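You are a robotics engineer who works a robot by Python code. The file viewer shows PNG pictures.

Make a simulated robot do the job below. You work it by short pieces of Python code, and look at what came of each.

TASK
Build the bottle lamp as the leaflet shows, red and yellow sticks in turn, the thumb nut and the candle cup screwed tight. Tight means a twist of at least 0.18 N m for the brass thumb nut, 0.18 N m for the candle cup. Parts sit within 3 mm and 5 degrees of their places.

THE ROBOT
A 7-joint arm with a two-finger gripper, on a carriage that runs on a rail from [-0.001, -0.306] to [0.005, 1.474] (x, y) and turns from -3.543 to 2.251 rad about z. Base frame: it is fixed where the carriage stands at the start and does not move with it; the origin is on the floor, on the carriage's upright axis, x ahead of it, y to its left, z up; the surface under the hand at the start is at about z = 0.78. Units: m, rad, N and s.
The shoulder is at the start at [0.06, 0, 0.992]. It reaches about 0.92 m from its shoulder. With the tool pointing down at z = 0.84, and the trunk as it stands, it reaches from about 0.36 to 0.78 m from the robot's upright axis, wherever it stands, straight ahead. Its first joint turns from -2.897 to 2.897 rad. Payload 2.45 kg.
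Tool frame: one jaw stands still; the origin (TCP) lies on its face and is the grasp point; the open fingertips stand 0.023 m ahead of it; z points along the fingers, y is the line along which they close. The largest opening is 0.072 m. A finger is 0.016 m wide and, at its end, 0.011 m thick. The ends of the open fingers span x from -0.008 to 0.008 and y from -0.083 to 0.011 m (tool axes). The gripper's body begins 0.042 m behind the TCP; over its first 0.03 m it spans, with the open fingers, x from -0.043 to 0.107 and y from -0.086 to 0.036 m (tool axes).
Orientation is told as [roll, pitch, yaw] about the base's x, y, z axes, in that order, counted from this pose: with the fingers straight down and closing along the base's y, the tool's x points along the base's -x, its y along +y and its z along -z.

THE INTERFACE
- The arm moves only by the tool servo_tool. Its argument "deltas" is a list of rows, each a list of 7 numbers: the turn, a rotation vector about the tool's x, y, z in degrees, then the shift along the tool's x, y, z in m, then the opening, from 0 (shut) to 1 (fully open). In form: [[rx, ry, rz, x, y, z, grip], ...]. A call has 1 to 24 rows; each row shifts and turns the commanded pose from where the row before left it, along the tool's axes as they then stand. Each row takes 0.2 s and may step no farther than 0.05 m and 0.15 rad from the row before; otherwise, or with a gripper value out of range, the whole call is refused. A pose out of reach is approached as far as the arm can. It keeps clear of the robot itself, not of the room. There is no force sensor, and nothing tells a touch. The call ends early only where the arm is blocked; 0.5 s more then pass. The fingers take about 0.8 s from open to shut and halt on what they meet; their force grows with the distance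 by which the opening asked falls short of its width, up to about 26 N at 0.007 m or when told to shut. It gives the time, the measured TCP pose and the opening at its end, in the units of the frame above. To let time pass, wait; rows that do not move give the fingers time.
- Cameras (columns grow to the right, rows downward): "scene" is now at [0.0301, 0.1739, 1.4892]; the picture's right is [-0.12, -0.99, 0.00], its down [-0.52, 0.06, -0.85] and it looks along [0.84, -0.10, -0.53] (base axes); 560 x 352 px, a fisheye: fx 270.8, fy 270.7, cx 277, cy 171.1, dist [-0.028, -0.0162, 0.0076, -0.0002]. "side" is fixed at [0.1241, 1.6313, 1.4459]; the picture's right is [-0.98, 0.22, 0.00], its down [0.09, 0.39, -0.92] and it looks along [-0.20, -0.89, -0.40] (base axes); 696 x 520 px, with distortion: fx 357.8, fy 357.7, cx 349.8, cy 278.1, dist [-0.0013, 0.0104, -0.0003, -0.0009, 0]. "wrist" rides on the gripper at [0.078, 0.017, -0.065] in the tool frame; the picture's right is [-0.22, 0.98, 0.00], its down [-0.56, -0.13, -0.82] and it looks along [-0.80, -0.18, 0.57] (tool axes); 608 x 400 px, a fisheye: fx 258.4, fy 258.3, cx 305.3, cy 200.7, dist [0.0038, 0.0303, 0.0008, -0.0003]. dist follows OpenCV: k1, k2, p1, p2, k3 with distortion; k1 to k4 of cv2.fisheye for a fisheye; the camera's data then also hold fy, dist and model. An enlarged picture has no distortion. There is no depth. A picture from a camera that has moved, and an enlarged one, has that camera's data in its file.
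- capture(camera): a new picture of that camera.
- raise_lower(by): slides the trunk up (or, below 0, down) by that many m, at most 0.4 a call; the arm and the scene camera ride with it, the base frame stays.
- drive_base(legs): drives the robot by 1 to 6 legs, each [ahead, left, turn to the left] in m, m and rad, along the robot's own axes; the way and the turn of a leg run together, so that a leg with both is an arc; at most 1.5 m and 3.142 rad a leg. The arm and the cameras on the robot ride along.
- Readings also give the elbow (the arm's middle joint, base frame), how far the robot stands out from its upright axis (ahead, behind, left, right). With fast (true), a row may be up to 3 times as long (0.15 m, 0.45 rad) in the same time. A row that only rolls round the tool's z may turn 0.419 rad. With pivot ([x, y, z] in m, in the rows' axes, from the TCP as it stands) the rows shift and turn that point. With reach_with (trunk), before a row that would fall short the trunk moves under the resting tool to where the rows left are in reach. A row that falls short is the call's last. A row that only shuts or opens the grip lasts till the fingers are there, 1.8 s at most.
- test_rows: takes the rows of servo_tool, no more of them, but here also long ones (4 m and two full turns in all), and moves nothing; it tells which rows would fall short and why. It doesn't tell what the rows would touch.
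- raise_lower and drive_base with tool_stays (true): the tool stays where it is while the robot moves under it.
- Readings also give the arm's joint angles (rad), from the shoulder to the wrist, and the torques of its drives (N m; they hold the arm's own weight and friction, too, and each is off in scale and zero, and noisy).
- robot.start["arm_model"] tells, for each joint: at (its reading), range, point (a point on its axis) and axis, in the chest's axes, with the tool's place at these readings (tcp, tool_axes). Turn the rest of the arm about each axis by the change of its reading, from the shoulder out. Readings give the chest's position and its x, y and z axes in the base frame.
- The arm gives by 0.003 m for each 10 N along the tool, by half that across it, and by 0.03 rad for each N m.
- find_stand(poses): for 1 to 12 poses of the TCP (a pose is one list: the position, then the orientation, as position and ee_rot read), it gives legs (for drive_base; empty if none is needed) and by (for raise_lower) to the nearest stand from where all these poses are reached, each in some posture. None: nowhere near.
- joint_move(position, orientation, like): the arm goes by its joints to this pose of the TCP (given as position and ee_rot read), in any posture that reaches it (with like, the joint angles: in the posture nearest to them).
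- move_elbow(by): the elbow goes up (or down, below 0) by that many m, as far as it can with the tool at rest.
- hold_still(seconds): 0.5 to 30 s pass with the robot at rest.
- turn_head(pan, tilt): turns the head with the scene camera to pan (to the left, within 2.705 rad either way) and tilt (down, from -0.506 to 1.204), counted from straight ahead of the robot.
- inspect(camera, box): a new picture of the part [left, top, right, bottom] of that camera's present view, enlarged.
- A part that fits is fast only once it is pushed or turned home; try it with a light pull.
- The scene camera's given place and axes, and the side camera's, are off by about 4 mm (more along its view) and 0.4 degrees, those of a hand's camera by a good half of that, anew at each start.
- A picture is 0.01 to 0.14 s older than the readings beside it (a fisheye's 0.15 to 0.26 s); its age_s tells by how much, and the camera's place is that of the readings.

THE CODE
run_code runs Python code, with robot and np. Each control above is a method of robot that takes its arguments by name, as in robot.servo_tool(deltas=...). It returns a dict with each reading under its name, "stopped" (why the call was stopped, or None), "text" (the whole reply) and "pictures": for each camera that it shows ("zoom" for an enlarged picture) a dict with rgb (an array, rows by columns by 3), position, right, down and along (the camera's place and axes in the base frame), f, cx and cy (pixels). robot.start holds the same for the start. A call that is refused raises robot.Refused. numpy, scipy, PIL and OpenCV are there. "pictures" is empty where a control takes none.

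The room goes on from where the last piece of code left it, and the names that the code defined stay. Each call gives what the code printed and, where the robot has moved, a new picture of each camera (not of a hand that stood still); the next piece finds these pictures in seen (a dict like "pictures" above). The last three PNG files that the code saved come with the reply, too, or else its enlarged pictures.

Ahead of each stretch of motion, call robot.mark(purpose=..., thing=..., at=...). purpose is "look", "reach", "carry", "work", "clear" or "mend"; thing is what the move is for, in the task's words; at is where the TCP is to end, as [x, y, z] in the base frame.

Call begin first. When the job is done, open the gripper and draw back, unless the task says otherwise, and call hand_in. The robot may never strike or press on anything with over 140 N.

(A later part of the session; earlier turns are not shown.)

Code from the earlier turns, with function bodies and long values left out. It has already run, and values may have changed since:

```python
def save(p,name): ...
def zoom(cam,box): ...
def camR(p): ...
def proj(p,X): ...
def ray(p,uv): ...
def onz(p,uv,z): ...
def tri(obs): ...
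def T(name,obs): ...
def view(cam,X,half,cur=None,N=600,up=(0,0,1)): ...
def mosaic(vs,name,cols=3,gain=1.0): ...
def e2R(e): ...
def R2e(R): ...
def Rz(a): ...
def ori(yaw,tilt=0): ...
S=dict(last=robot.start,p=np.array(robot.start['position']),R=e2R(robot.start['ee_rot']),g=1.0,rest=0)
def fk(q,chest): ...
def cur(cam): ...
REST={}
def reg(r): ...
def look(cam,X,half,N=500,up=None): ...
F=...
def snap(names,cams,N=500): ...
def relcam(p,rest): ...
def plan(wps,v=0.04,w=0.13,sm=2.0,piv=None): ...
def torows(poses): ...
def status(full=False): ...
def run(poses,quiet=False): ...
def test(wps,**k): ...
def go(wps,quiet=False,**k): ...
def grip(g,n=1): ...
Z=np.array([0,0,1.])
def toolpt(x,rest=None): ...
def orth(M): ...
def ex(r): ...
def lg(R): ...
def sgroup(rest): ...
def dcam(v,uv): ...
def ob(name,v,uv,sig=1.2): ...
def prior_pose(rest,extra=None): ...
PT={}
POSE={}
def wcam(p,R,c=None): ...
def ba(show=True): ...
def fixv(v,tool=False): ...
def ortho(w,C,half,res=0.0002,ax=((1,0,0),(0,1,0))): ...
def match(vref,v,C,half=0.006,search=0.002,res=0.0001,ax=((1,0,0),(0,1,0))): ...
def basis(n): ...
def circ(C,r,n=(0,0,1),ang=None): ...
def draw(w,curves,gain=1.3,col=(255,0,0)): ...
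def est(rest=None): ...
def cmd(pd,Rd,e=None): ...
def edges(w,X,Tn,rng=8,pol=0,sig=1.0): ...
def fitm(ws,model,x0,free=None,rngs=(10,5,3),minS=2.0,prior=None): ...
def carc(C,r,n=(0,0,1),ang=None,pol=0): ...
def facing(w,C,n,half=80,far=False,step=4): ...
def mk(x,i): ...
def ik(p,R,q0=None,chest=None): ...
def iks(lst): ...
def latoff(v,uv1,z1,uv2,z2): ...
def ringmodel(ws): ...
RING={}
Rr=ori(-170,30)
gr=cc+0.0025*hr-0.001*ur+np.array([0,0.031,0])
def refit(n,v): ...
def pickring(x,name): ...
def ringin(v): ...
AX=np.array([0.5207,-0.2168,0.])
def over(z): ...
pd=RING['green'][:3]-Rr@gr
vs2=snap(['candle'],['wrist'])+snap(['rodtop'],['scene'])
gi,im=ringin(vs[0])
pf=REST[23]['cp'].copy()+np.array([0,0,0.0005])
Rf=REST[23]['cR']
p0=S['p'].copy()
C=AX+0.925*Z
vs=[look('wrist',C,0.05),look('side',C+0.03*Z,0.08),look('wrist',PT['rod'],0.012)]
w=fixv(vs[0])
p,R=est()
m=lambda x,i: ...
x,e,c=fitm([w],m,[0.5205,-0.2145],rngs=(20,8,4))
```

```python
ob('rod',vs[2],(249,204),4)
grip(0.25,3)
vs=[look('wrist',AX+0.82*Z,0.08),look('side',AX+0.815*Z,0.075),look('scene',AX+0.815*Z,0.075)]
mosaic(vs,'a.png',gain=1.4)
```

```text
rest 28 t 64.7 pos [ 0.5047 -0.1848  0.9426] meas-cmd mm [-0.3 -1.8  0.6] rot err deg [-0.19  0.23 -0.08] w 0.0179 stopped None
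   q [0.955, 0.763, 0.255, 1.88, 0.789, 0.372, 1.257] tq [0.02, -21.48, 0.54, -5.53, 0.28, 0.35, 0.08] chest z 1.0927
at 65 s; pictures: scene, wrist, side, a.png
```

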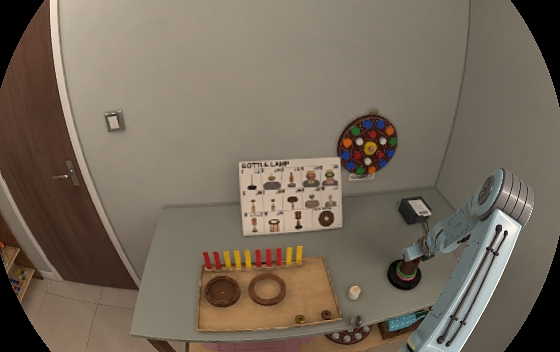

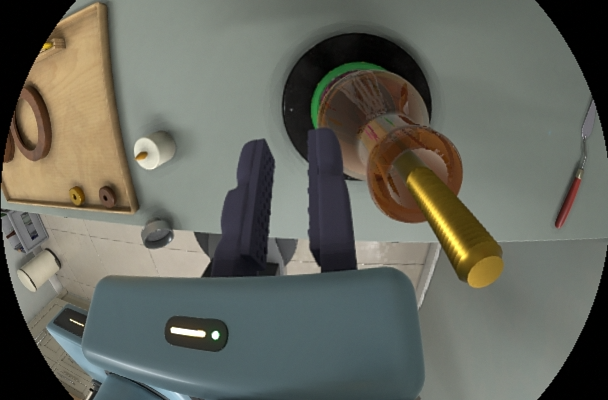

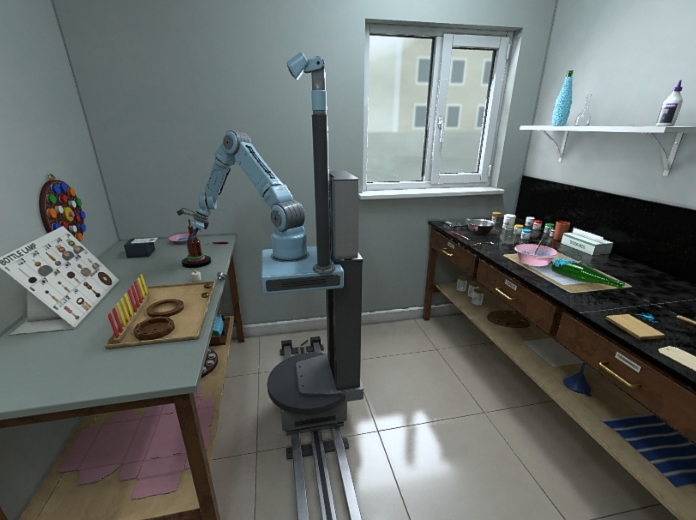

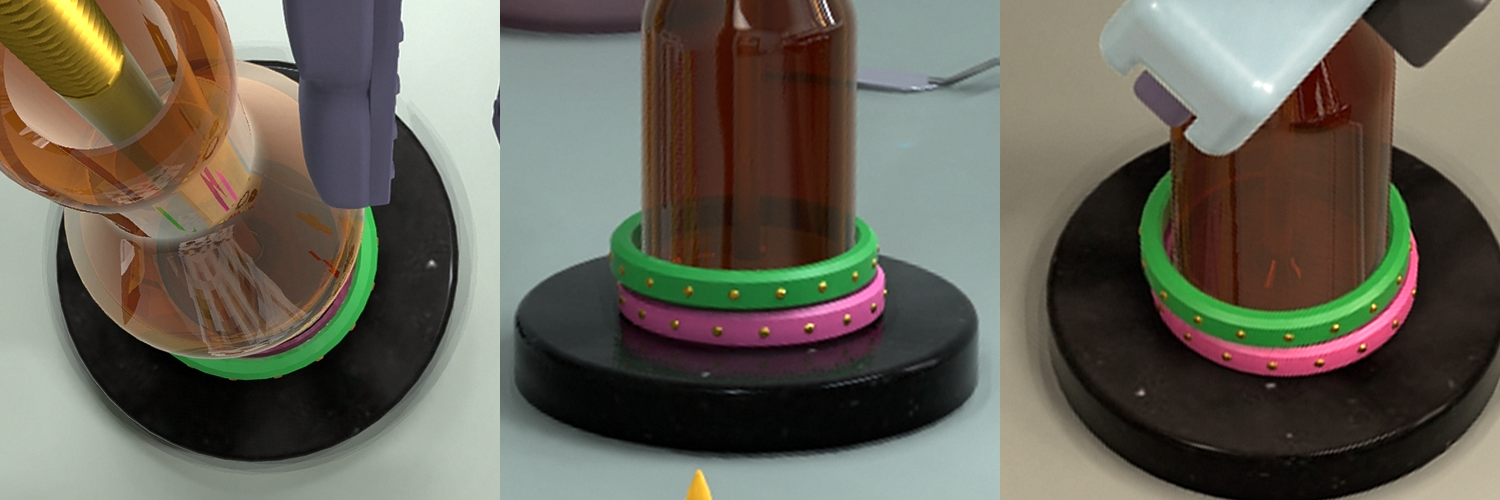

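```python
Rv=ori(-172)
gc=np.array([0,-0.018,0.0125])
pd=PT['cap']-Rv@gc
robot.mark(purpose='reach',thing='wooden cap',at=list(pd))
p0=S['p'].copy()
go([(p0+np.array([-0.003,0.04,0.003]),Rr,0.3,0.03),(pd+np.array([0.005,-0.03,0.085]),Rv,0.6),(pd+0.03*Z,Rv,0.6,0.03)])
F['cap']=(PT['cap'],0.025); F['nut']=(PT['nut'],0.025)
vs=snap(['cap','nut','cup'],['wrist'])
mosaic([draw(fixv(vs[0]),[circ(PT['cap'],0.0045)],col=(0,0,255)),draw(fixv(vs[1]),[circ(PT['nut'],0.0052)],col=(0,0,255)),vs[2]],'a.png',gain=1.1)
```

```text
rest 29 t 67.7 pos [0.4264 0.1029 0.8419] meas-cmd mm [2.6 0.7 0.9] rot err deg [-0.01  0.06 -0.17] w 0.0426 stopped None
   q [0.049, 0.805, -0.086, 2.304, 1.016, 0.082, 1.838] tq [0.17, -19.2, -1.19, -2.19, -0.04, 0.25, -0.02] chest z 1.0927
at 68 s; pictures: scene, wrist, side, a.png
```

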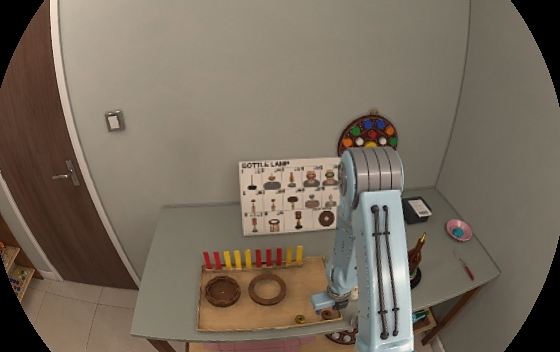

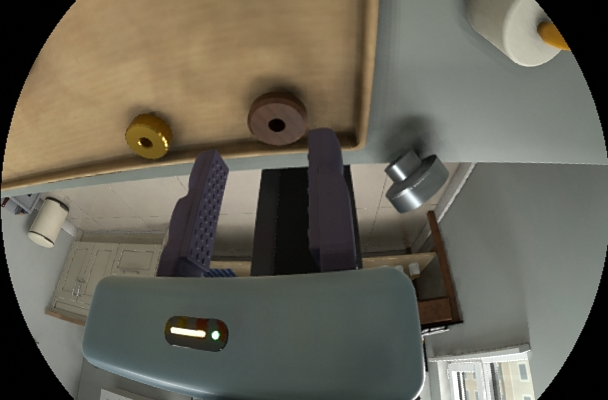

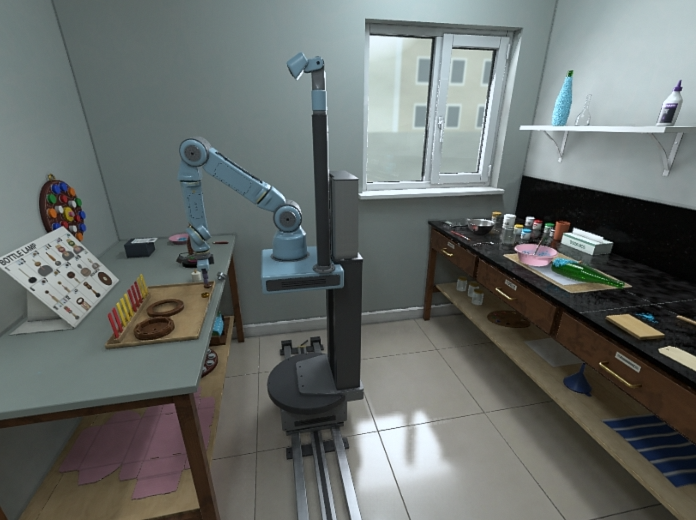

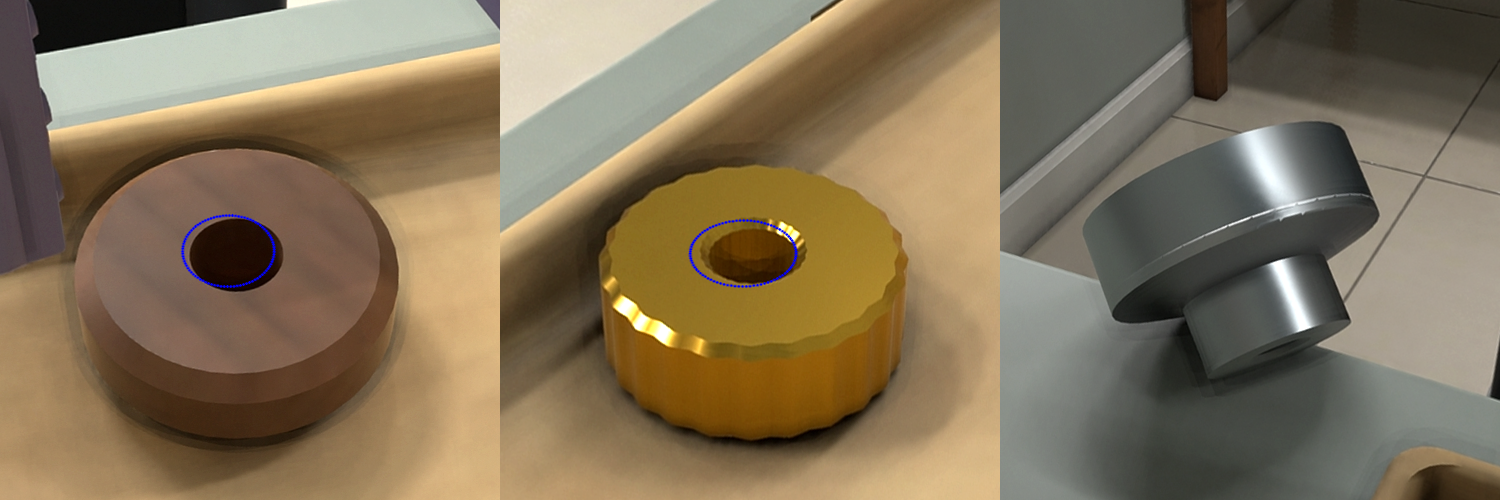

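```python
ob('cap',vs[0],(236.5,254.5),2); ob('nut',vs[1],(253.5,250),2)
ba(show=['cap','nut','rod'])
print({r:np.round((POSE[r][0]-REST[r]['p'])*1000,1) for r in POSE})
pd=PT['cap']-Rv@gc; pc,Rc=cmd(pd,Rv)
go([(pc+0.012*Z,Rc,0.58,0.015),(pc,Rc,0.56,0.008)])
vs=snap(['cap'],['wrist','side'])
w=fixv(vs[0],tool=True)
def capmodel(x,i): return [carc(x[:3],0.0045,(0,0,-1)),carc(x[:3],0.014,(0,0,-1),np.r_[np.arange(-50,51,4),np.arange(130,231,4)])]
p,R=est(); x,e,c=fitm([w],capmodel,R.T@(PT['cap']-p),free=[0,1],rngs=(25,10,4)); print(x,e)
x,e,c=fitm([w],capmodel,x,rngs=(4,3)); print(x,e)
mosaic([draw(w,[c[0] for c in capmodel(x,0)],col=(0,0,255)),vs[1]],'a.png',cols=2,gain=1.1)
```

```text
cost 122.03888612919225 n 437 wrist [-0.4  -2.77  2.19  3.88 -0.99  0.73] +- [0.31 0.26 0.37 0.71 0.71 0.68] pad [-0.32  0.19]
side [-2.9  4.   0.1 -3.9  0.9  1.6] scene [-4.3  1.6  9.8  1.1  2.1  5.9]
cap [0.4215 0.1206 0.7984] +- [0.3 0.3 0.5] [('wr2', 0.03), ('wr0', 0.03), ('si0', 0.09), ('sc0', 0.03), ('wr29', 0.04)]
nut [0.4197 0.2059 0.7964] +- [0.2 0.2 0.4] [('wr2', 0.08), ('wr0', 0.07), ('si0', 0.19), ('sc0', 0.14), ('wr7', 0.09), ('sc7', 0.16), ('wr8', 0.07), ('wr12', 0.09), ('wr29', 0.06)]
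rod [ 0.5204 -0.2153  1.0108] +- [0.3 0.4 0.5] [('wr2', 0.11), ('wr0', 0.04), ('sc3', 0.16), ('si3', 0.34), ('wr7', 0.16), ('wr8', 0.24), ('wr12', 0.03), ('sc12', 0.23), ('wr16', 0.3), ('wr22', 0.16), ('wr27', 0.08)]
{0: array([ 0.9, -0.1,  0.4]), 2: array([ 0.3,  0.6, -0.9]), 3: array([-0. ,  1.3, -0.3]), 4: array([ 1.2, -0.6,  1.6]), 7: array([ 0.8,  2.9, -0.7]), 8: array([0.5, 0.2, 0.2]), 12: array([-0. , -0. ,  0.3]), 16: array([ 0.2, -1.5, -0.7]), 22: array([ 0.7, -0.8,  0.5]), 27: array([-0. ,  0. ,  1.2]), 29: array([-0.3,  0.2,  0.3])}
rest 30 t 69.0 pos [0.4228 0.1012 0.811 ] meas-cmd mm [ 1.1 -0.7  1.2] rot err deg [-0.1   0.08 -0.36] w 0.0401 stopped None
   q [0.188, 0.89, 0.073, 2.29, 1.051, -0.079, 1.852] tq [-0.11, -19.7, -0.28, -1.17, -0.06, 0.11, 0.06] chest z 1.0927
[ 0.0027 -0.0183  0.0131] 0.2670983870467792
[ 0.0012 -0.019   0.0147] 0.47997506519435346
at 69 s; pictures: scene, wrist, side, a.png
```

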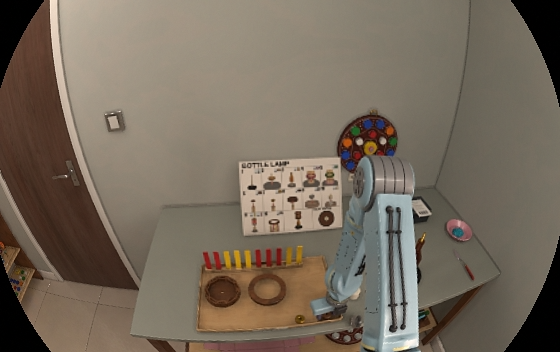

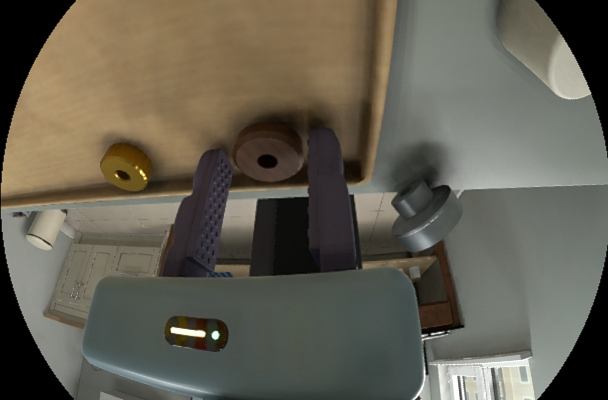

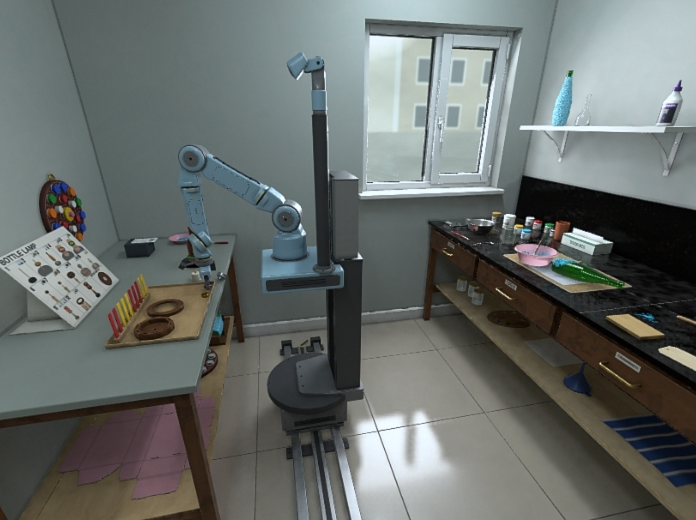

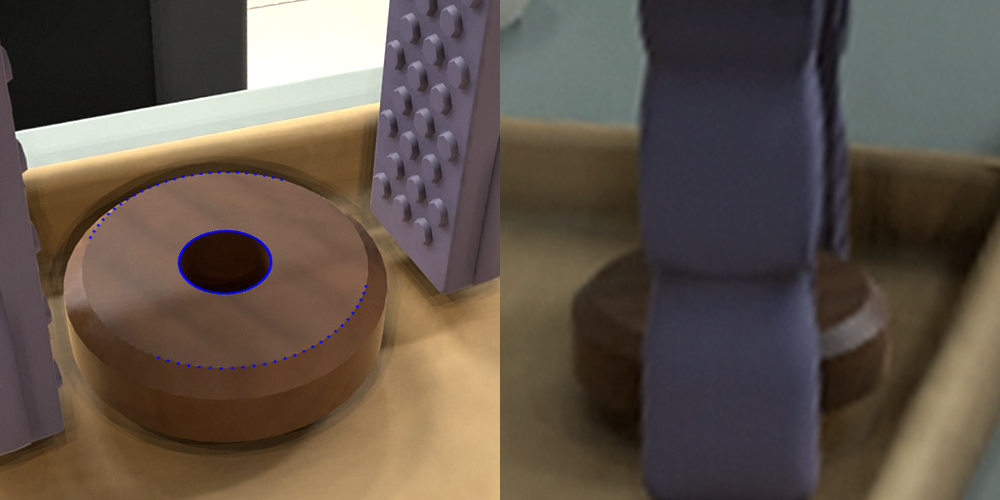

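```python
R_=S['R'].copy(); p1=S['p']+R_@[0.0015,-0.002,0]
run([(p1,R_,0.5),(p1,R_,0.33),(p1,R_,0.33)])
v=snap(['cap'],['wrist'])[0]; w=fixv(v,tool=True)
x,e,c=fitm([w],capmodel,[0.0005,-0.016,0.0133],free=[0,1],rngs=(25,10,4)); print(x,e)
hc=x.copy(); hc[1]=-0.016
Rp=ori(-155)
pd=PT['rod']+(0.014+0.012)*Z-Rp@hc
robot.mark(purpose='carry',thing='wooden cap',at=list(pd-0.054*Z))
go([(p1+0.03*Z,R_,None,0.02),(np.array([0.47,-0.02,0.98]),ori(-165),None),(pd+np.array([-0.015,0.05,0.02]),Rp,None),(pd+0.008*Z,Rp,None,0.025),(pd,Rp,None,0.01)])
C=PT['rod']+0.01*Z
vs=[look('wrist',C,0.028,up=(0,0,1)),look('side',C,0.03),look('scene',C,0.03)]
mosaic(vs,'a.png',gain=1.4)
```

```text
rest 31 t 70.1 pos [0.4236 0.1031 0.8112] meas-cmd mm [ 0.7 -0.9  1.4] rot err deg [-0.09 -0.03  0.04] w 0.03 stopped None
   q [0.175, 0.89, 0.065, 2.285, 1.051, -0.07, 1.848] tq [-0.25, -19.81, -0.6, -1.24, -0.01, 0.19, 0.03] chest z 1.0927
[-0.0002 -0.0156  0.0133] 1.3252961231488536
rest 32 t 73.8 pos [ 0.5275 -0.2317  1.0498] meas-cmd mm [ 0.1 -1.9 -0.3] rot err deg [-0.14  0.31 -0.27] w 0.03 stopped None
   q [0.372, 0.81, -0.553, 1.358, 0.077, 1.292, 1.365] tq [0.71, -23.68, -4.61, -7.56, -0.01, 0.29, -0.02] chest z 1.0935
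at 74 s; pictures: scene, wrist, side, a.png
```

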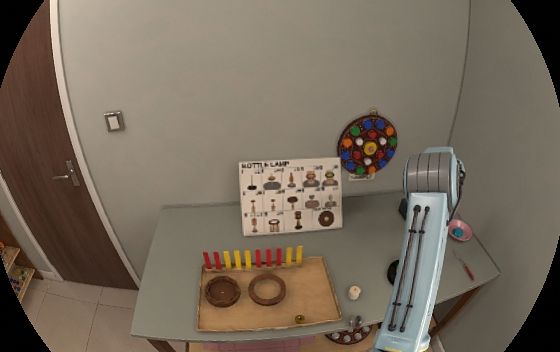

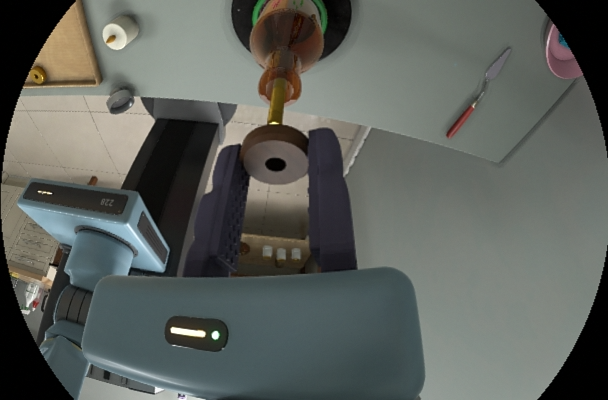

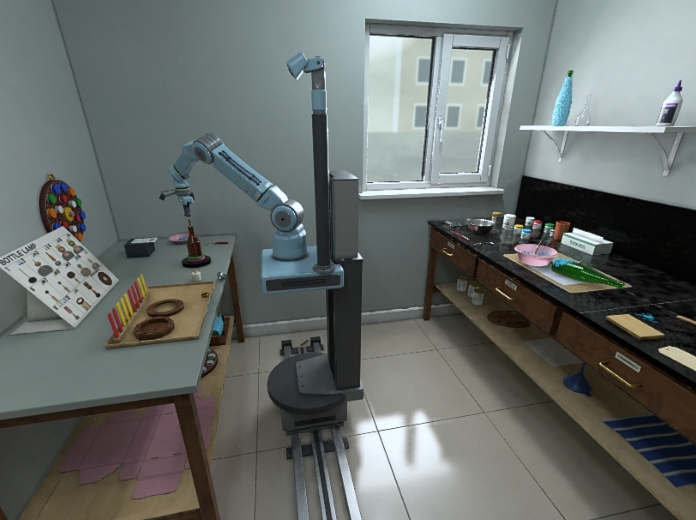

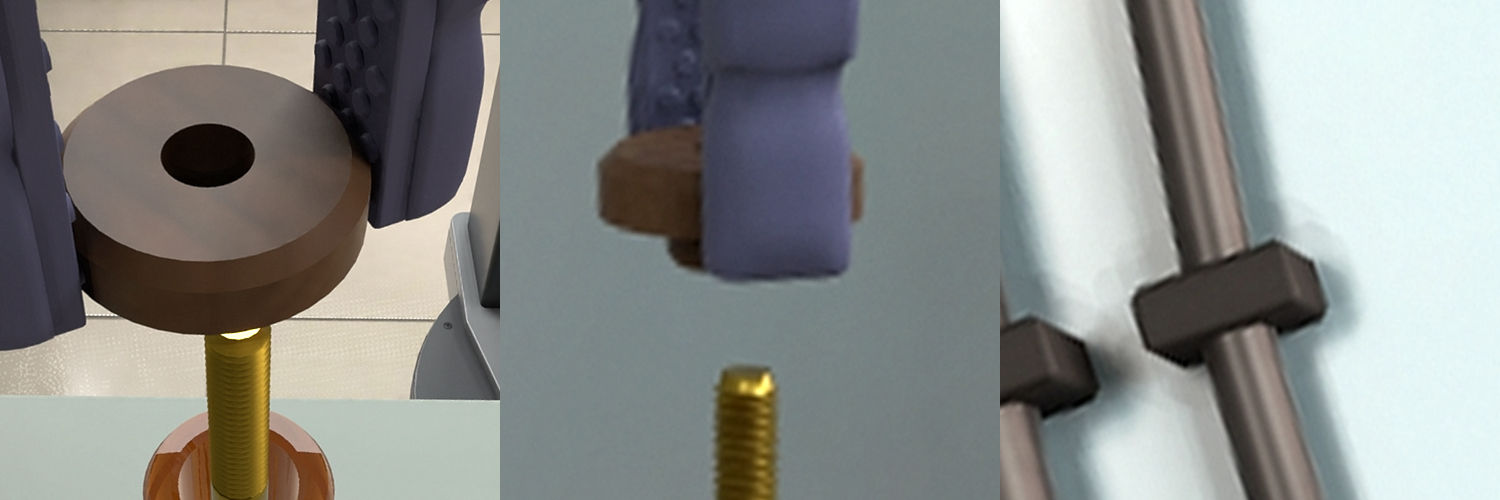

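```python
def solve2(vw,uvh,zh,uvr,zr,vsd,px):
    r1,o1,full=latoff(vw,uvh,zh,uvr,zr)
    o2=px*np.linalg.norm(PT['rod']-vsd['position'])/vsd['f']
    dx=np.linalg.solve(np.array([r1,vsd['right'][:2]]),[o1,o2]); print('wrist only',np.round(full*1000,2),'with side',np.round(dx*1000,2)); return np.r_[dx,0]
p,R=est(); zh=(p+R@hc)[2]; print(zh)
dx=solve2(vs[0],(208,155),zh,(238.5,325),PT['rod'][2],vs[1],15)
p1=S['p']+dx-0.008*Z
go([(p1,S['R'],None,0.005)])
C=PT['rod']+0.003*Z
vs=[look('wrist',C,0.028,up=(0,0,1)),look('side',C,0.03)]
mosaic(vs,'a.png',gain=1.4,cols=2)
```

```text
1.0365834495079702
wrist only [0.39 2.83] with side [-2.41  2.66]
rest 33 t 74.7 pos [ 0.5257 -0.228   1.043 ] meas-cmd mm [ 0.7 -0.9  0.9] rot err deg [-0.14  0.31 -0.27] w 0.03 stopped None
   q [0.367, 0.808, -0.553, 1.386, 0.091, 1.262, 1.368] tq [-0.49, -24.62, -4.54, -6.79, 0.13, 0.03, 0.06] chest z 1.0935
at 75 s; pictures: scene, wrist, side, a.png
```

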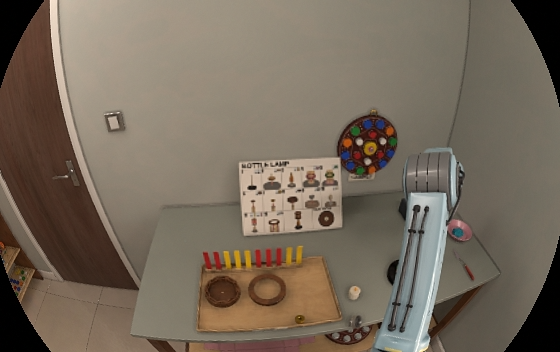

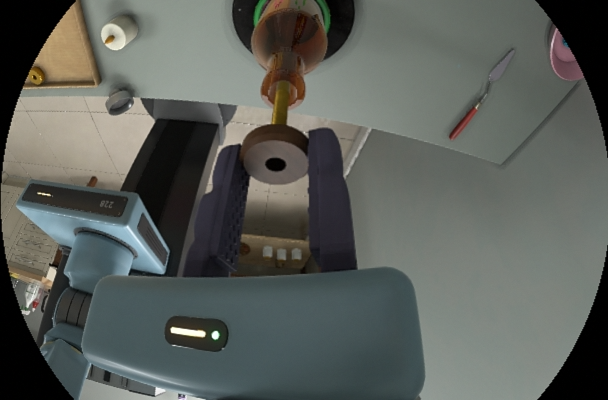

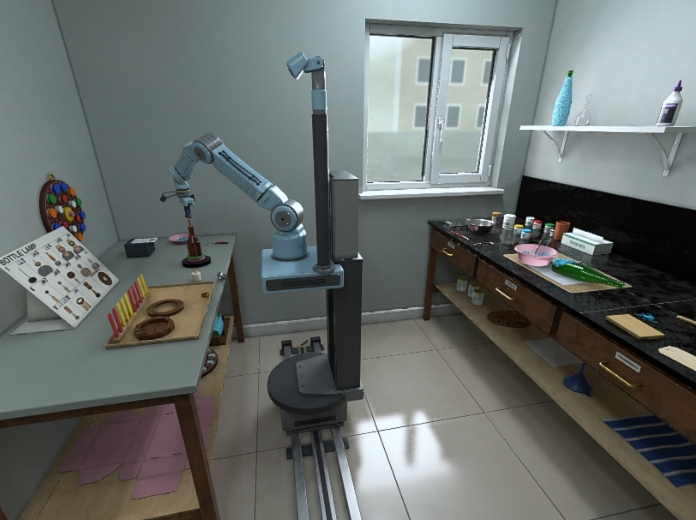

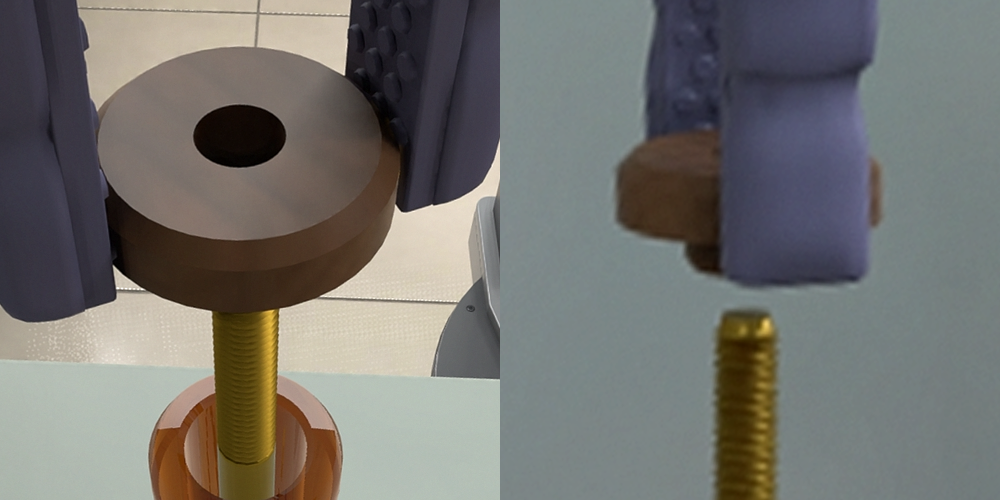

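```python
p1=S['p']+np.array([0.0002,0.0006,-0.002])
go([(p1,S['R'],None,0.003),(p1-0.010*Z,S['R'],None,0.004),(p1-0.034*Z,S['R'],None,0.01)])
C=PT['rod']-0.02*Z
vs=[look('wrist',C,0.028,up=(0,0,1)),look('side',C,0.03)]
mosaic(vs,'a.png',gain=1.4,cols=2)
```

```text
rest 34 t 76.5 pos [ 0.5265 -0.2273  1.006 ] meas-cmd mm [ 1.3 -0.8 -0.1] rot err deg [-0.14  0.31 -0.27] w 0.03 stopped None
   q [0.37, 0.853, -0.538, 1.417, 0.147, 1.175, 1.379] tq [-1.9, -23.06, -3.07, -6.61, 0.37, 0.5, 0.04] chest z 1.0935
at 77 s; pictures: scene, wrist, side, a.png
```

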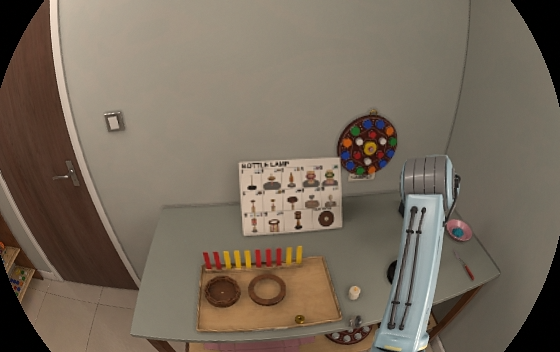

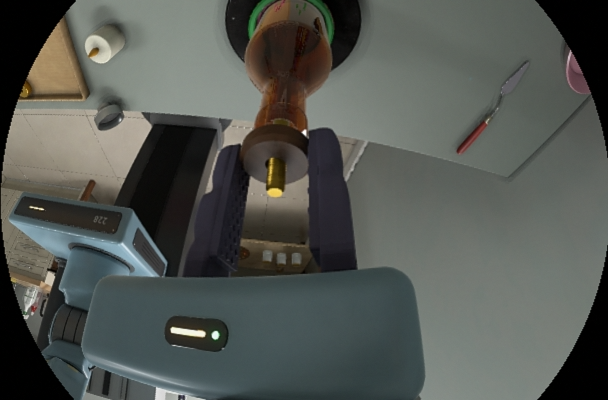

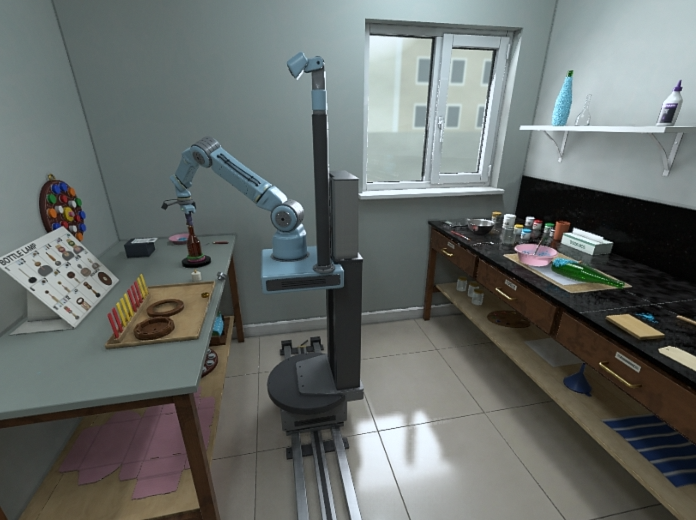

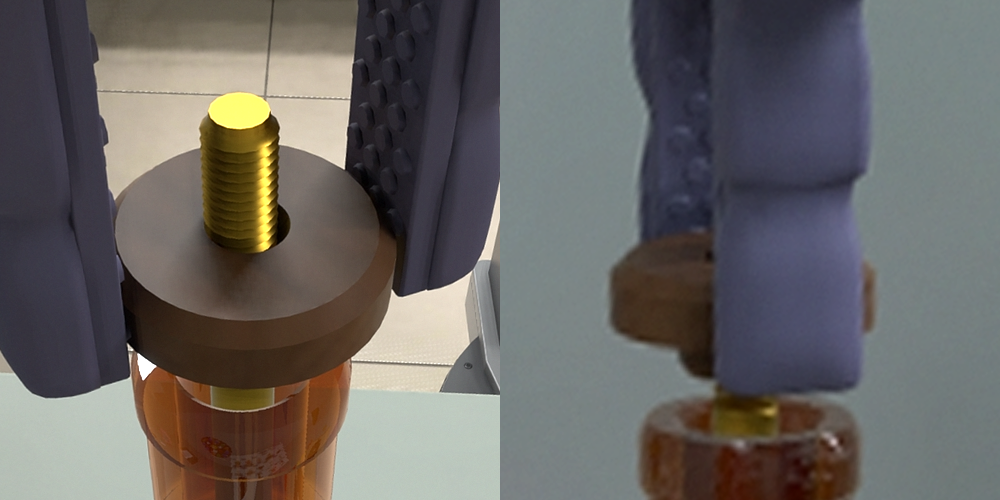

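```python
p1=S['p']+np.array([-0.0003,-0.0008,-0.002])
go([(p1,S['R'],None,0.004),(p1-0.0098*Z,S['R'],None,0.004)])
C=PT['rod']-0.025*Z
vs=[look('wrist',C,0.028,up=(0,0,1)),look('side',C,0.03)]
mosaic(vs,'a.png',gain=1.4,cols=2)
```

```text
rest 35 t 78.3 pos [ 0.5245 -0.228   0.9943] meas-cmd mm [-0.4 -0.7  0. ] rot err deg [-0.14  0.31 -0.27] w 0.03 stopped None
   q [0.374, 0.869, -0.531, 1.426, 0.166, 1.147, 1.379] tq [0.15, -23.16, -4.15, -5.89, 0.11, 0.03, -0.02] chest z 1.0935
at 78 s; pictures: scene, wrist, side, a.png
```

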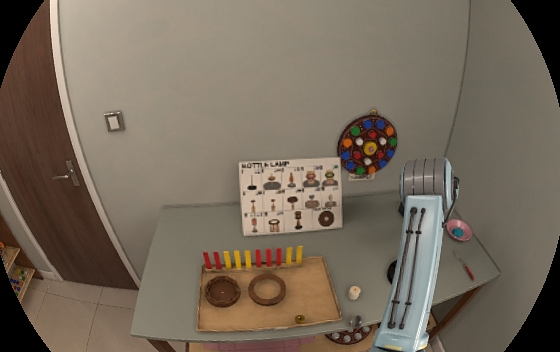

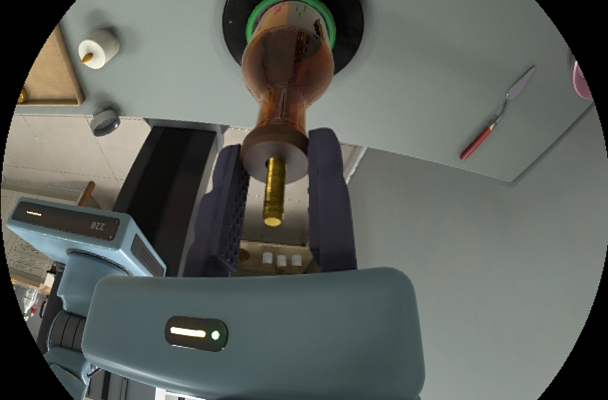

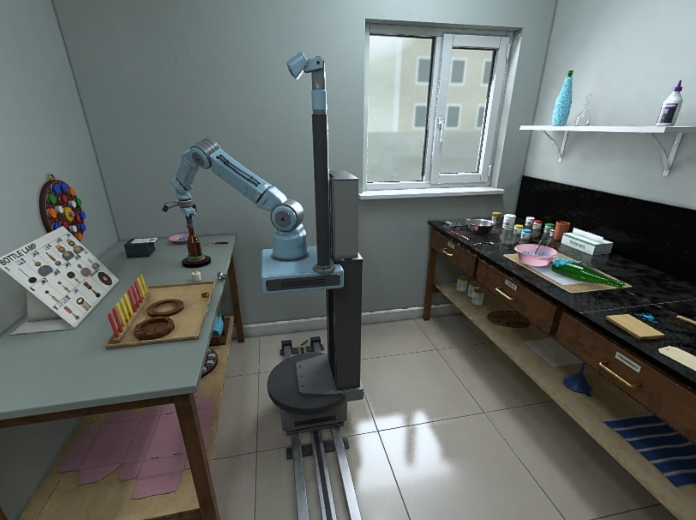

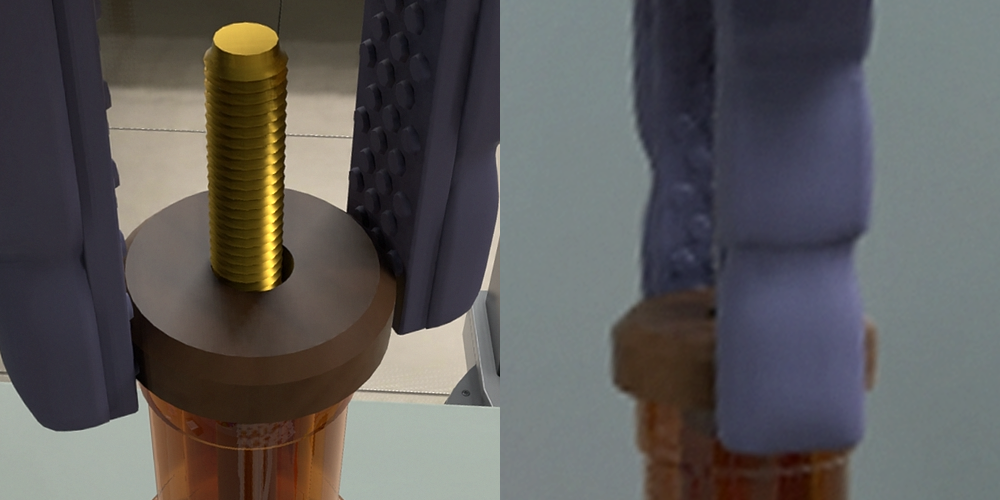

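```python
ob('rod',vs[0],(245.5,38.5),3)
p0,R_=S['p'].copy(),S['R'].copy()
robot.mark(purpose='clear',thing='wooden cap',at=list(p0+0.06*Z))
p1=p0+0.003*R_[:,1]
run([(p0,R_,0.5),(p1,R_,0.55)],quiet=True)
Rn=ori(0); gn=np.array([0,-0.017,0.0126])
pd=PT['nut']-Rn@gn
robot.mark(purpose='reach',thing='brass thumb nut',at=list(pd))
go([(p1+0.015*Z,R_,0.55,0.02),(p1+0.06*Z,R_,0.55),(np.array([0.50,-0.04,1.02]),ori(-90),0.55),(pd+np.array([0.005,-0.02,0.07]),ori(-8),0.55),(pd+0.025*Z,Rn,0.55,0.025)],w=0.14)
F['rodtop']=(PT['rod']-0.015*Z,0.035)
vs=snap(['nut','dish'],['wrist'])+snap(['rodtop'],['scene'])
mosaic([draw(fixv(vs[0]),[circ(PT['nut'],0.0052)],col=(0,0,255))]+vs[1:],'a.png',gain=1.1)
```

```text
rest 38 t 85.3 pos [0.4214 0.2219 0.8339] meas-cmd mm [ 1.7 -1.  -0.1] rot err deg [-0.11  0.   -0.06] w 0.0401 stopped None
   q [-0.201, 0.827, 0.003, 2.297, -0.213, 0.019, 0.408] tq [-0.42, -19.56, -1.65, -1.56, 0.09, 0.0, 0.04] chest z 1.0935
at 85 s; pictures: scene, wrist, side, a.png
```

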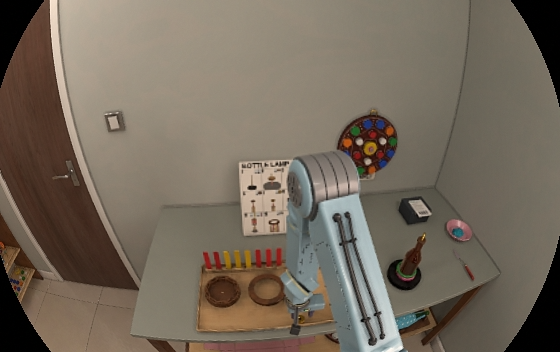

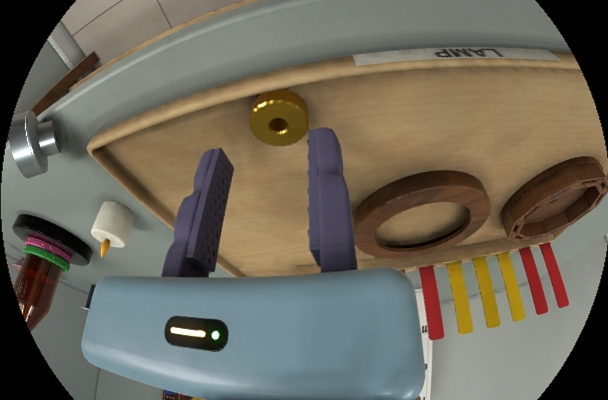

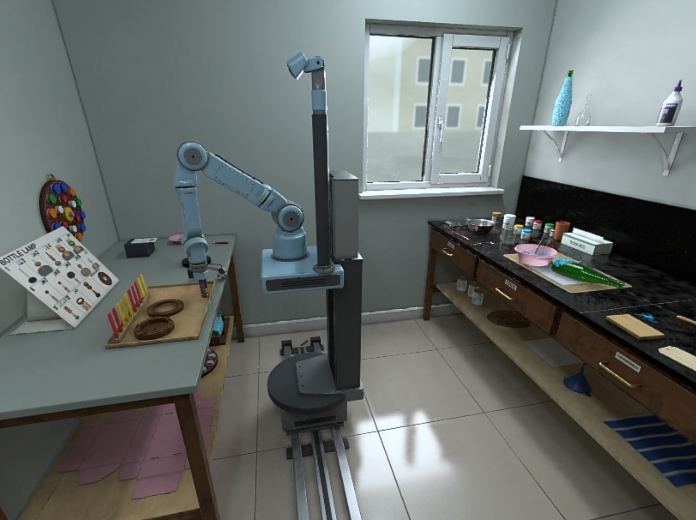

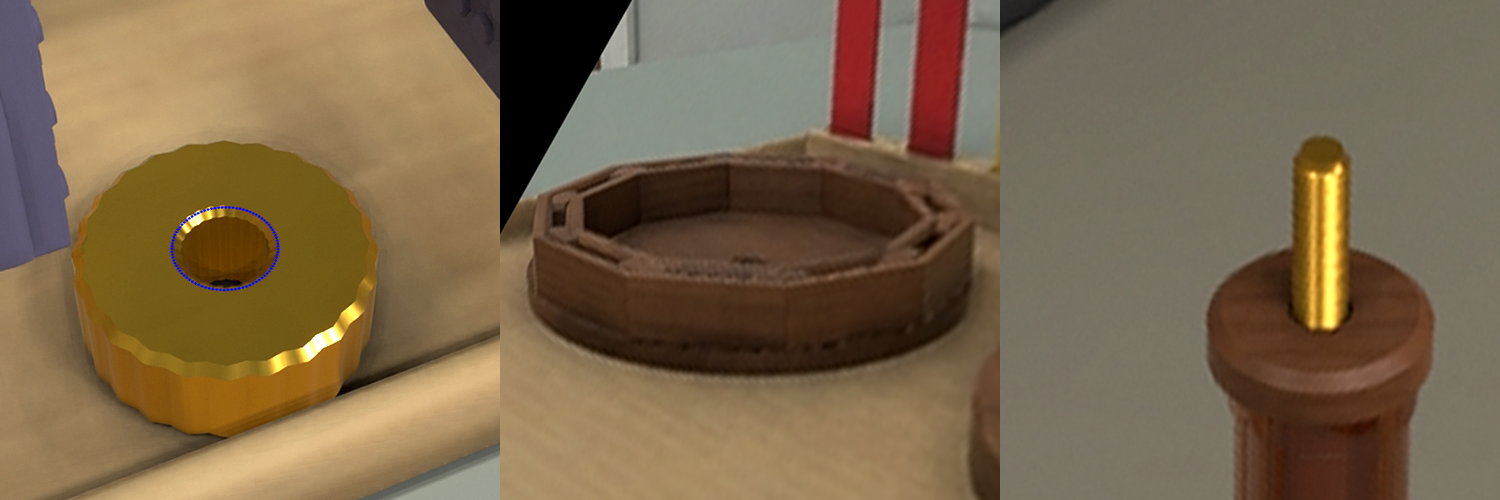

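```python
ob('nut',vs[0],(225.5,248.5),2); ba(show=['nut','rod'])
pc,Rc=cmd(PT['nut']-Rn@gn,Rn)
po=plan([(pc+0.012*Z,Rc,0.54,0.015),(pc,Rc,0.52,0.008)])
p1=pc-0.0017*Rc[:,1]
po+=[(p1,Rc,0.46),(p1,Rc,0.28),(p1,Rc,0.28)]
run(po)
v=snap(['nut'],['wrist'])[0]; w=fixv(v,tool=True); p,R=est()
def nutmodel(x,i): return [carc(x[:3],0.0052,(0,0,-1))]
x,e,c=fitm([w],nutmodel,R.T@(PT['nut']-p),free=[0,1],rngs=(20,10,4)); print(x,e)
hn=x.copy()
Rq=ori(35)
pd=PT['rod']+(0.012+0.010)*Z-Rq@hn
robot.mark(purpose='carry',thing='brass thumb nut',at=list(pd-0.012*Z))
go([(p1+0.03*Z,Rc,None,0.02),(np.array([0.47,0.0,0.99]),ori(18),None),(pd+np.array([-0.015,0.05,0.02]),Rq,None),(pd+0.008*Z,Rq,None,0.025),(pd,Rq,None,0.01)])
C=PT['rod']+0.01*Z
vs=[look('wrist',C,0.028,up=(0,0,1)),look('side',C,0.03),look('scene',C,0.03)]
mosaic(vs,'a.png',gain=1.4)
```

```text
cost 126.41355405374009 n 455 wrist [-0.53 -2.83  2.29  3.79 -1.04  0.74] +- [0.29 0.25 0.36 0.69 0.7  0.68] pad [-0.34  0.14]
side [-2.9  3.6 -0.2 -4.   0.9  1.7] scene [-4.2  1.6 10.2  1.3  2.3  5.9]
nut [0.4197 0.2059 0.7964] +- [0.2 0.2 0.4] [('wr2', 0.08), ('wr0', 0.07), ('si0', 0.19), ('sc0', 0.14), ('wr7', 0.1), ('sc7', 0.17), ('wr8', 0.07), ('wr12', 0.1), ('wr29', 0.04), ('wr38', 0.03)]
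rod [ 0.5204 -0.215   1.0108] +- [0.3 0.4 0.4] [('wr2', 0.11), ('wr0', 0.05), ('sc3', 0.17), ('si3', 0.36), ('wr7', 0.17), ('wr8', 0.28), ('wr12', 0.04), ('sc12', 0.21), ('wr16', 0.27), ('wr22', 0.14), ('wr27', 0.06), ('wr35', 0.27)]
rest 39 t 87.4 pos [0.4184 0.2226 0.8099] meas-cmd mm [0.6 0.  1.3] rot err deg [-0.19  0.01 -0.31] w 0.0301 stopped None
   q [-0.215, 0.894, -0.01, 2.285, -0.192, -0.044, 0.424] tq [-0.47, -19.76, -1.13, -1.05, -0.03, 0.06, -0.03] chest z 1.0935
[-0.0005 -0.0156  0.0139] 0.936380493703566
rest 40 t 91.5 pos [ 0.5108 -0.2064  1.0472] meas-cmd mm [-0.2 -3.9  0.5] rot err deg [ 0.28  0.2  -0.16] w 0.0301 stopped None
   q [0.93, 0.723, 0.435, 1.496, -0.656, 1.176, -1.34] tq [0.18, -23.19, 1.86, -7.69, -0.06, -0.12, 0.02] chest z 1.0936
at 91 s; pictures: scene, wrist, side, a.png
```

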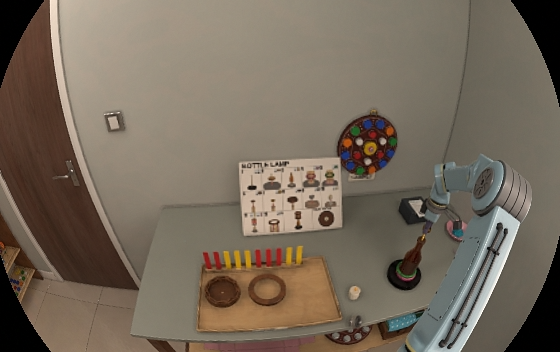

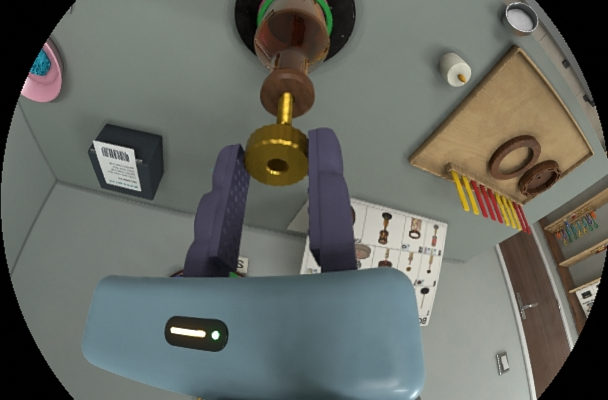

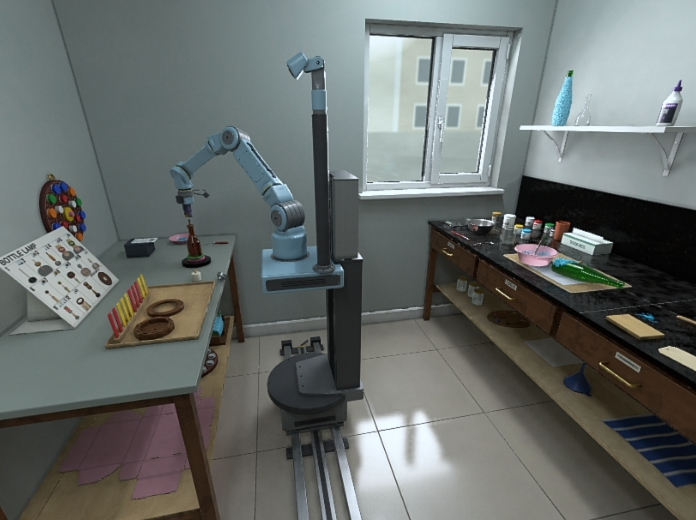

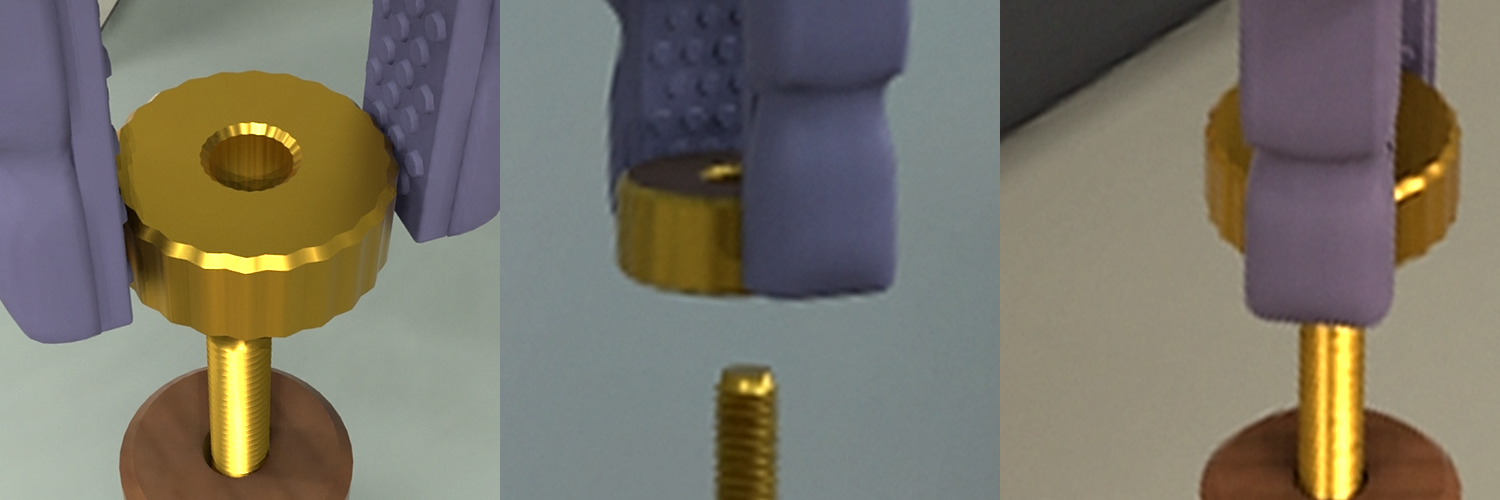

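```python
def solve3(vw,uvh,zh,uvr,zr,others):
    r1,o1,full=latoff(vw,uvh,zh,uvr,zr); A=[2*r1]; b=[2*o1]
    for v,px in others: A.append(v['right'][:2]); b.append(px*np.linalg.norm(PT['rod']-v['position'])/v['f'])
    dx=np.linalg.lstsq(np.array(A),np.array(b),rcond=None)[0]; print('wrist only',np.round(full*1000,2),'all',np.round(dx*1000,2),'res',np.round((np.array(A)@dx-b)*1000,2)); return np.r_[dx,0]
p,R=est(); zh=(p+R@hn)[2]; print(p,zh)
dx=solve3(vs[0],(251,156),zh,(238.5,335),zh-0.0245,[(vs[1],5.5),(vs[2],-1.5)])
p1=S['p']+dx-0.0105*Z
go([(p1,S['R'],None,0.005)])
C=PT['rod']+0.002*Z
vs=[look('wrist',C,0.028,up=(0,0,1)),look('side',C,0.03),look('scene',C,0.03)]
mosaic(vs,'a.png',gain=1.4)
```

```text
[ 0.5116 -0.2059  1.0469] 1.0329422627127876
wrist only [-4.17  0.41] all [-0.92  1.25] res [-0.01 -0.02  0.02]
rest 41 t 92.6 pos [ 0.5115 -0.2036  1.0381] meas-cmd mm [ 1.4 -2.3  1.9] rot err deg [ 0.28  0.2  -0.16] w 0.0301 stopped None
   q [0.927, 0.731, 0.431, 1.513, -0.653, 1.145, -1.321] tq [-0.17, -23.79, 1.28, -7.09, -0.03, -0.2, -0.04] chest z 1.0936
at 93 s; pictures: scene, wrist, side, a.png
```

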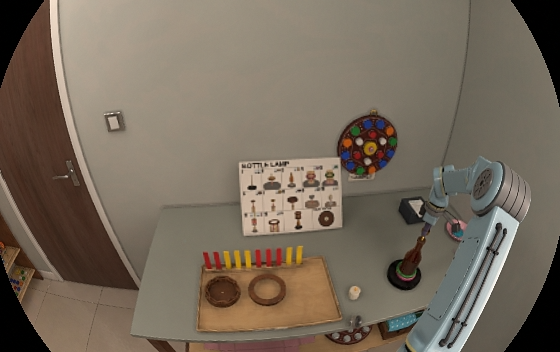

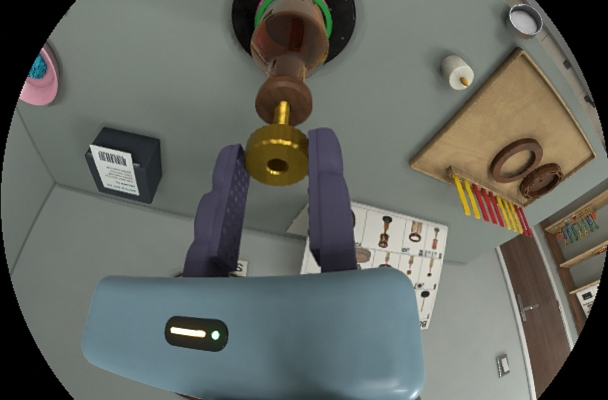

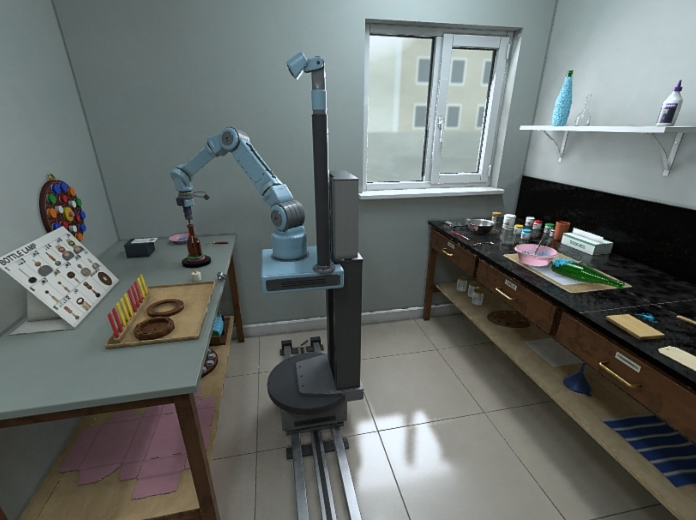

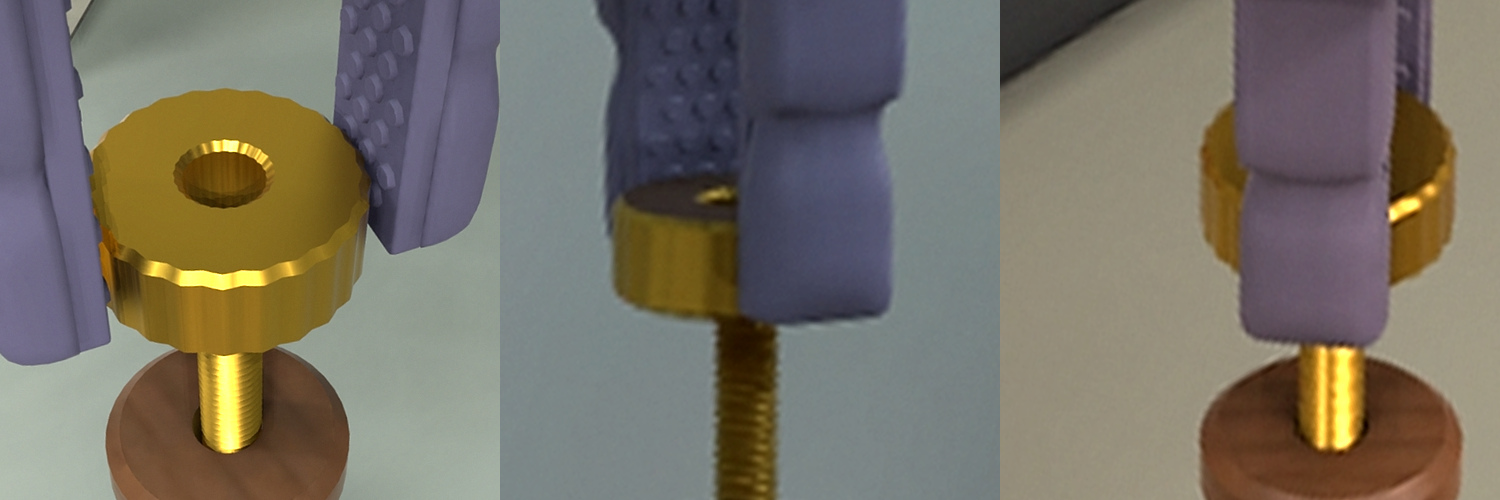

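```python
p,R=est(); zh=(p+R@hn)[2]
dx=solve3(vs[0],(224,174),zh,(230,355),zh-0.027,[(vs[1],9.5),(vs[2],4)])
Rc=Rq@R.T@S['R']
piv=np.array([hn[0],-0.0151,0.02])
c1=S['p']+S['R']@piv+dx
go([(c1-0.001*Z-Rc@piv,Rc,None,0.002),(c1-0.007*Z-Rc@piv,Rc,None,0.003)],piv=piv)
C=PT['rod']-0.002*Z
vs=[look('wrist',C,0.028,up=(0,0,1)),look('side',C,0.03),look('scene',C,0.03)]
mosaic(vs,'a.png',gain=1.4)
```

```text
wrist only [-2.32 -0.77] all [-0.79 -0.34] res [-0.08 -0.3   0.33]
rest 42 t 93.8 pos [ 0.5095 -0.2029  1.0287] meas-cmd mm [ 0.3 -1.3 -0.4] rot err deg [-0.05 -0.05 -0.11] w 0.0301 stopped None
   q [0.927, 0.733, 0.428, 1.536, -0.651, 1.103, -1.299] tq [0.13, -23.2, 1.62, -6.97, -0.02, -0.16, 0.05] chest z 1.0935
at 94 s; pictures: scene, wrist, side, a.png
```

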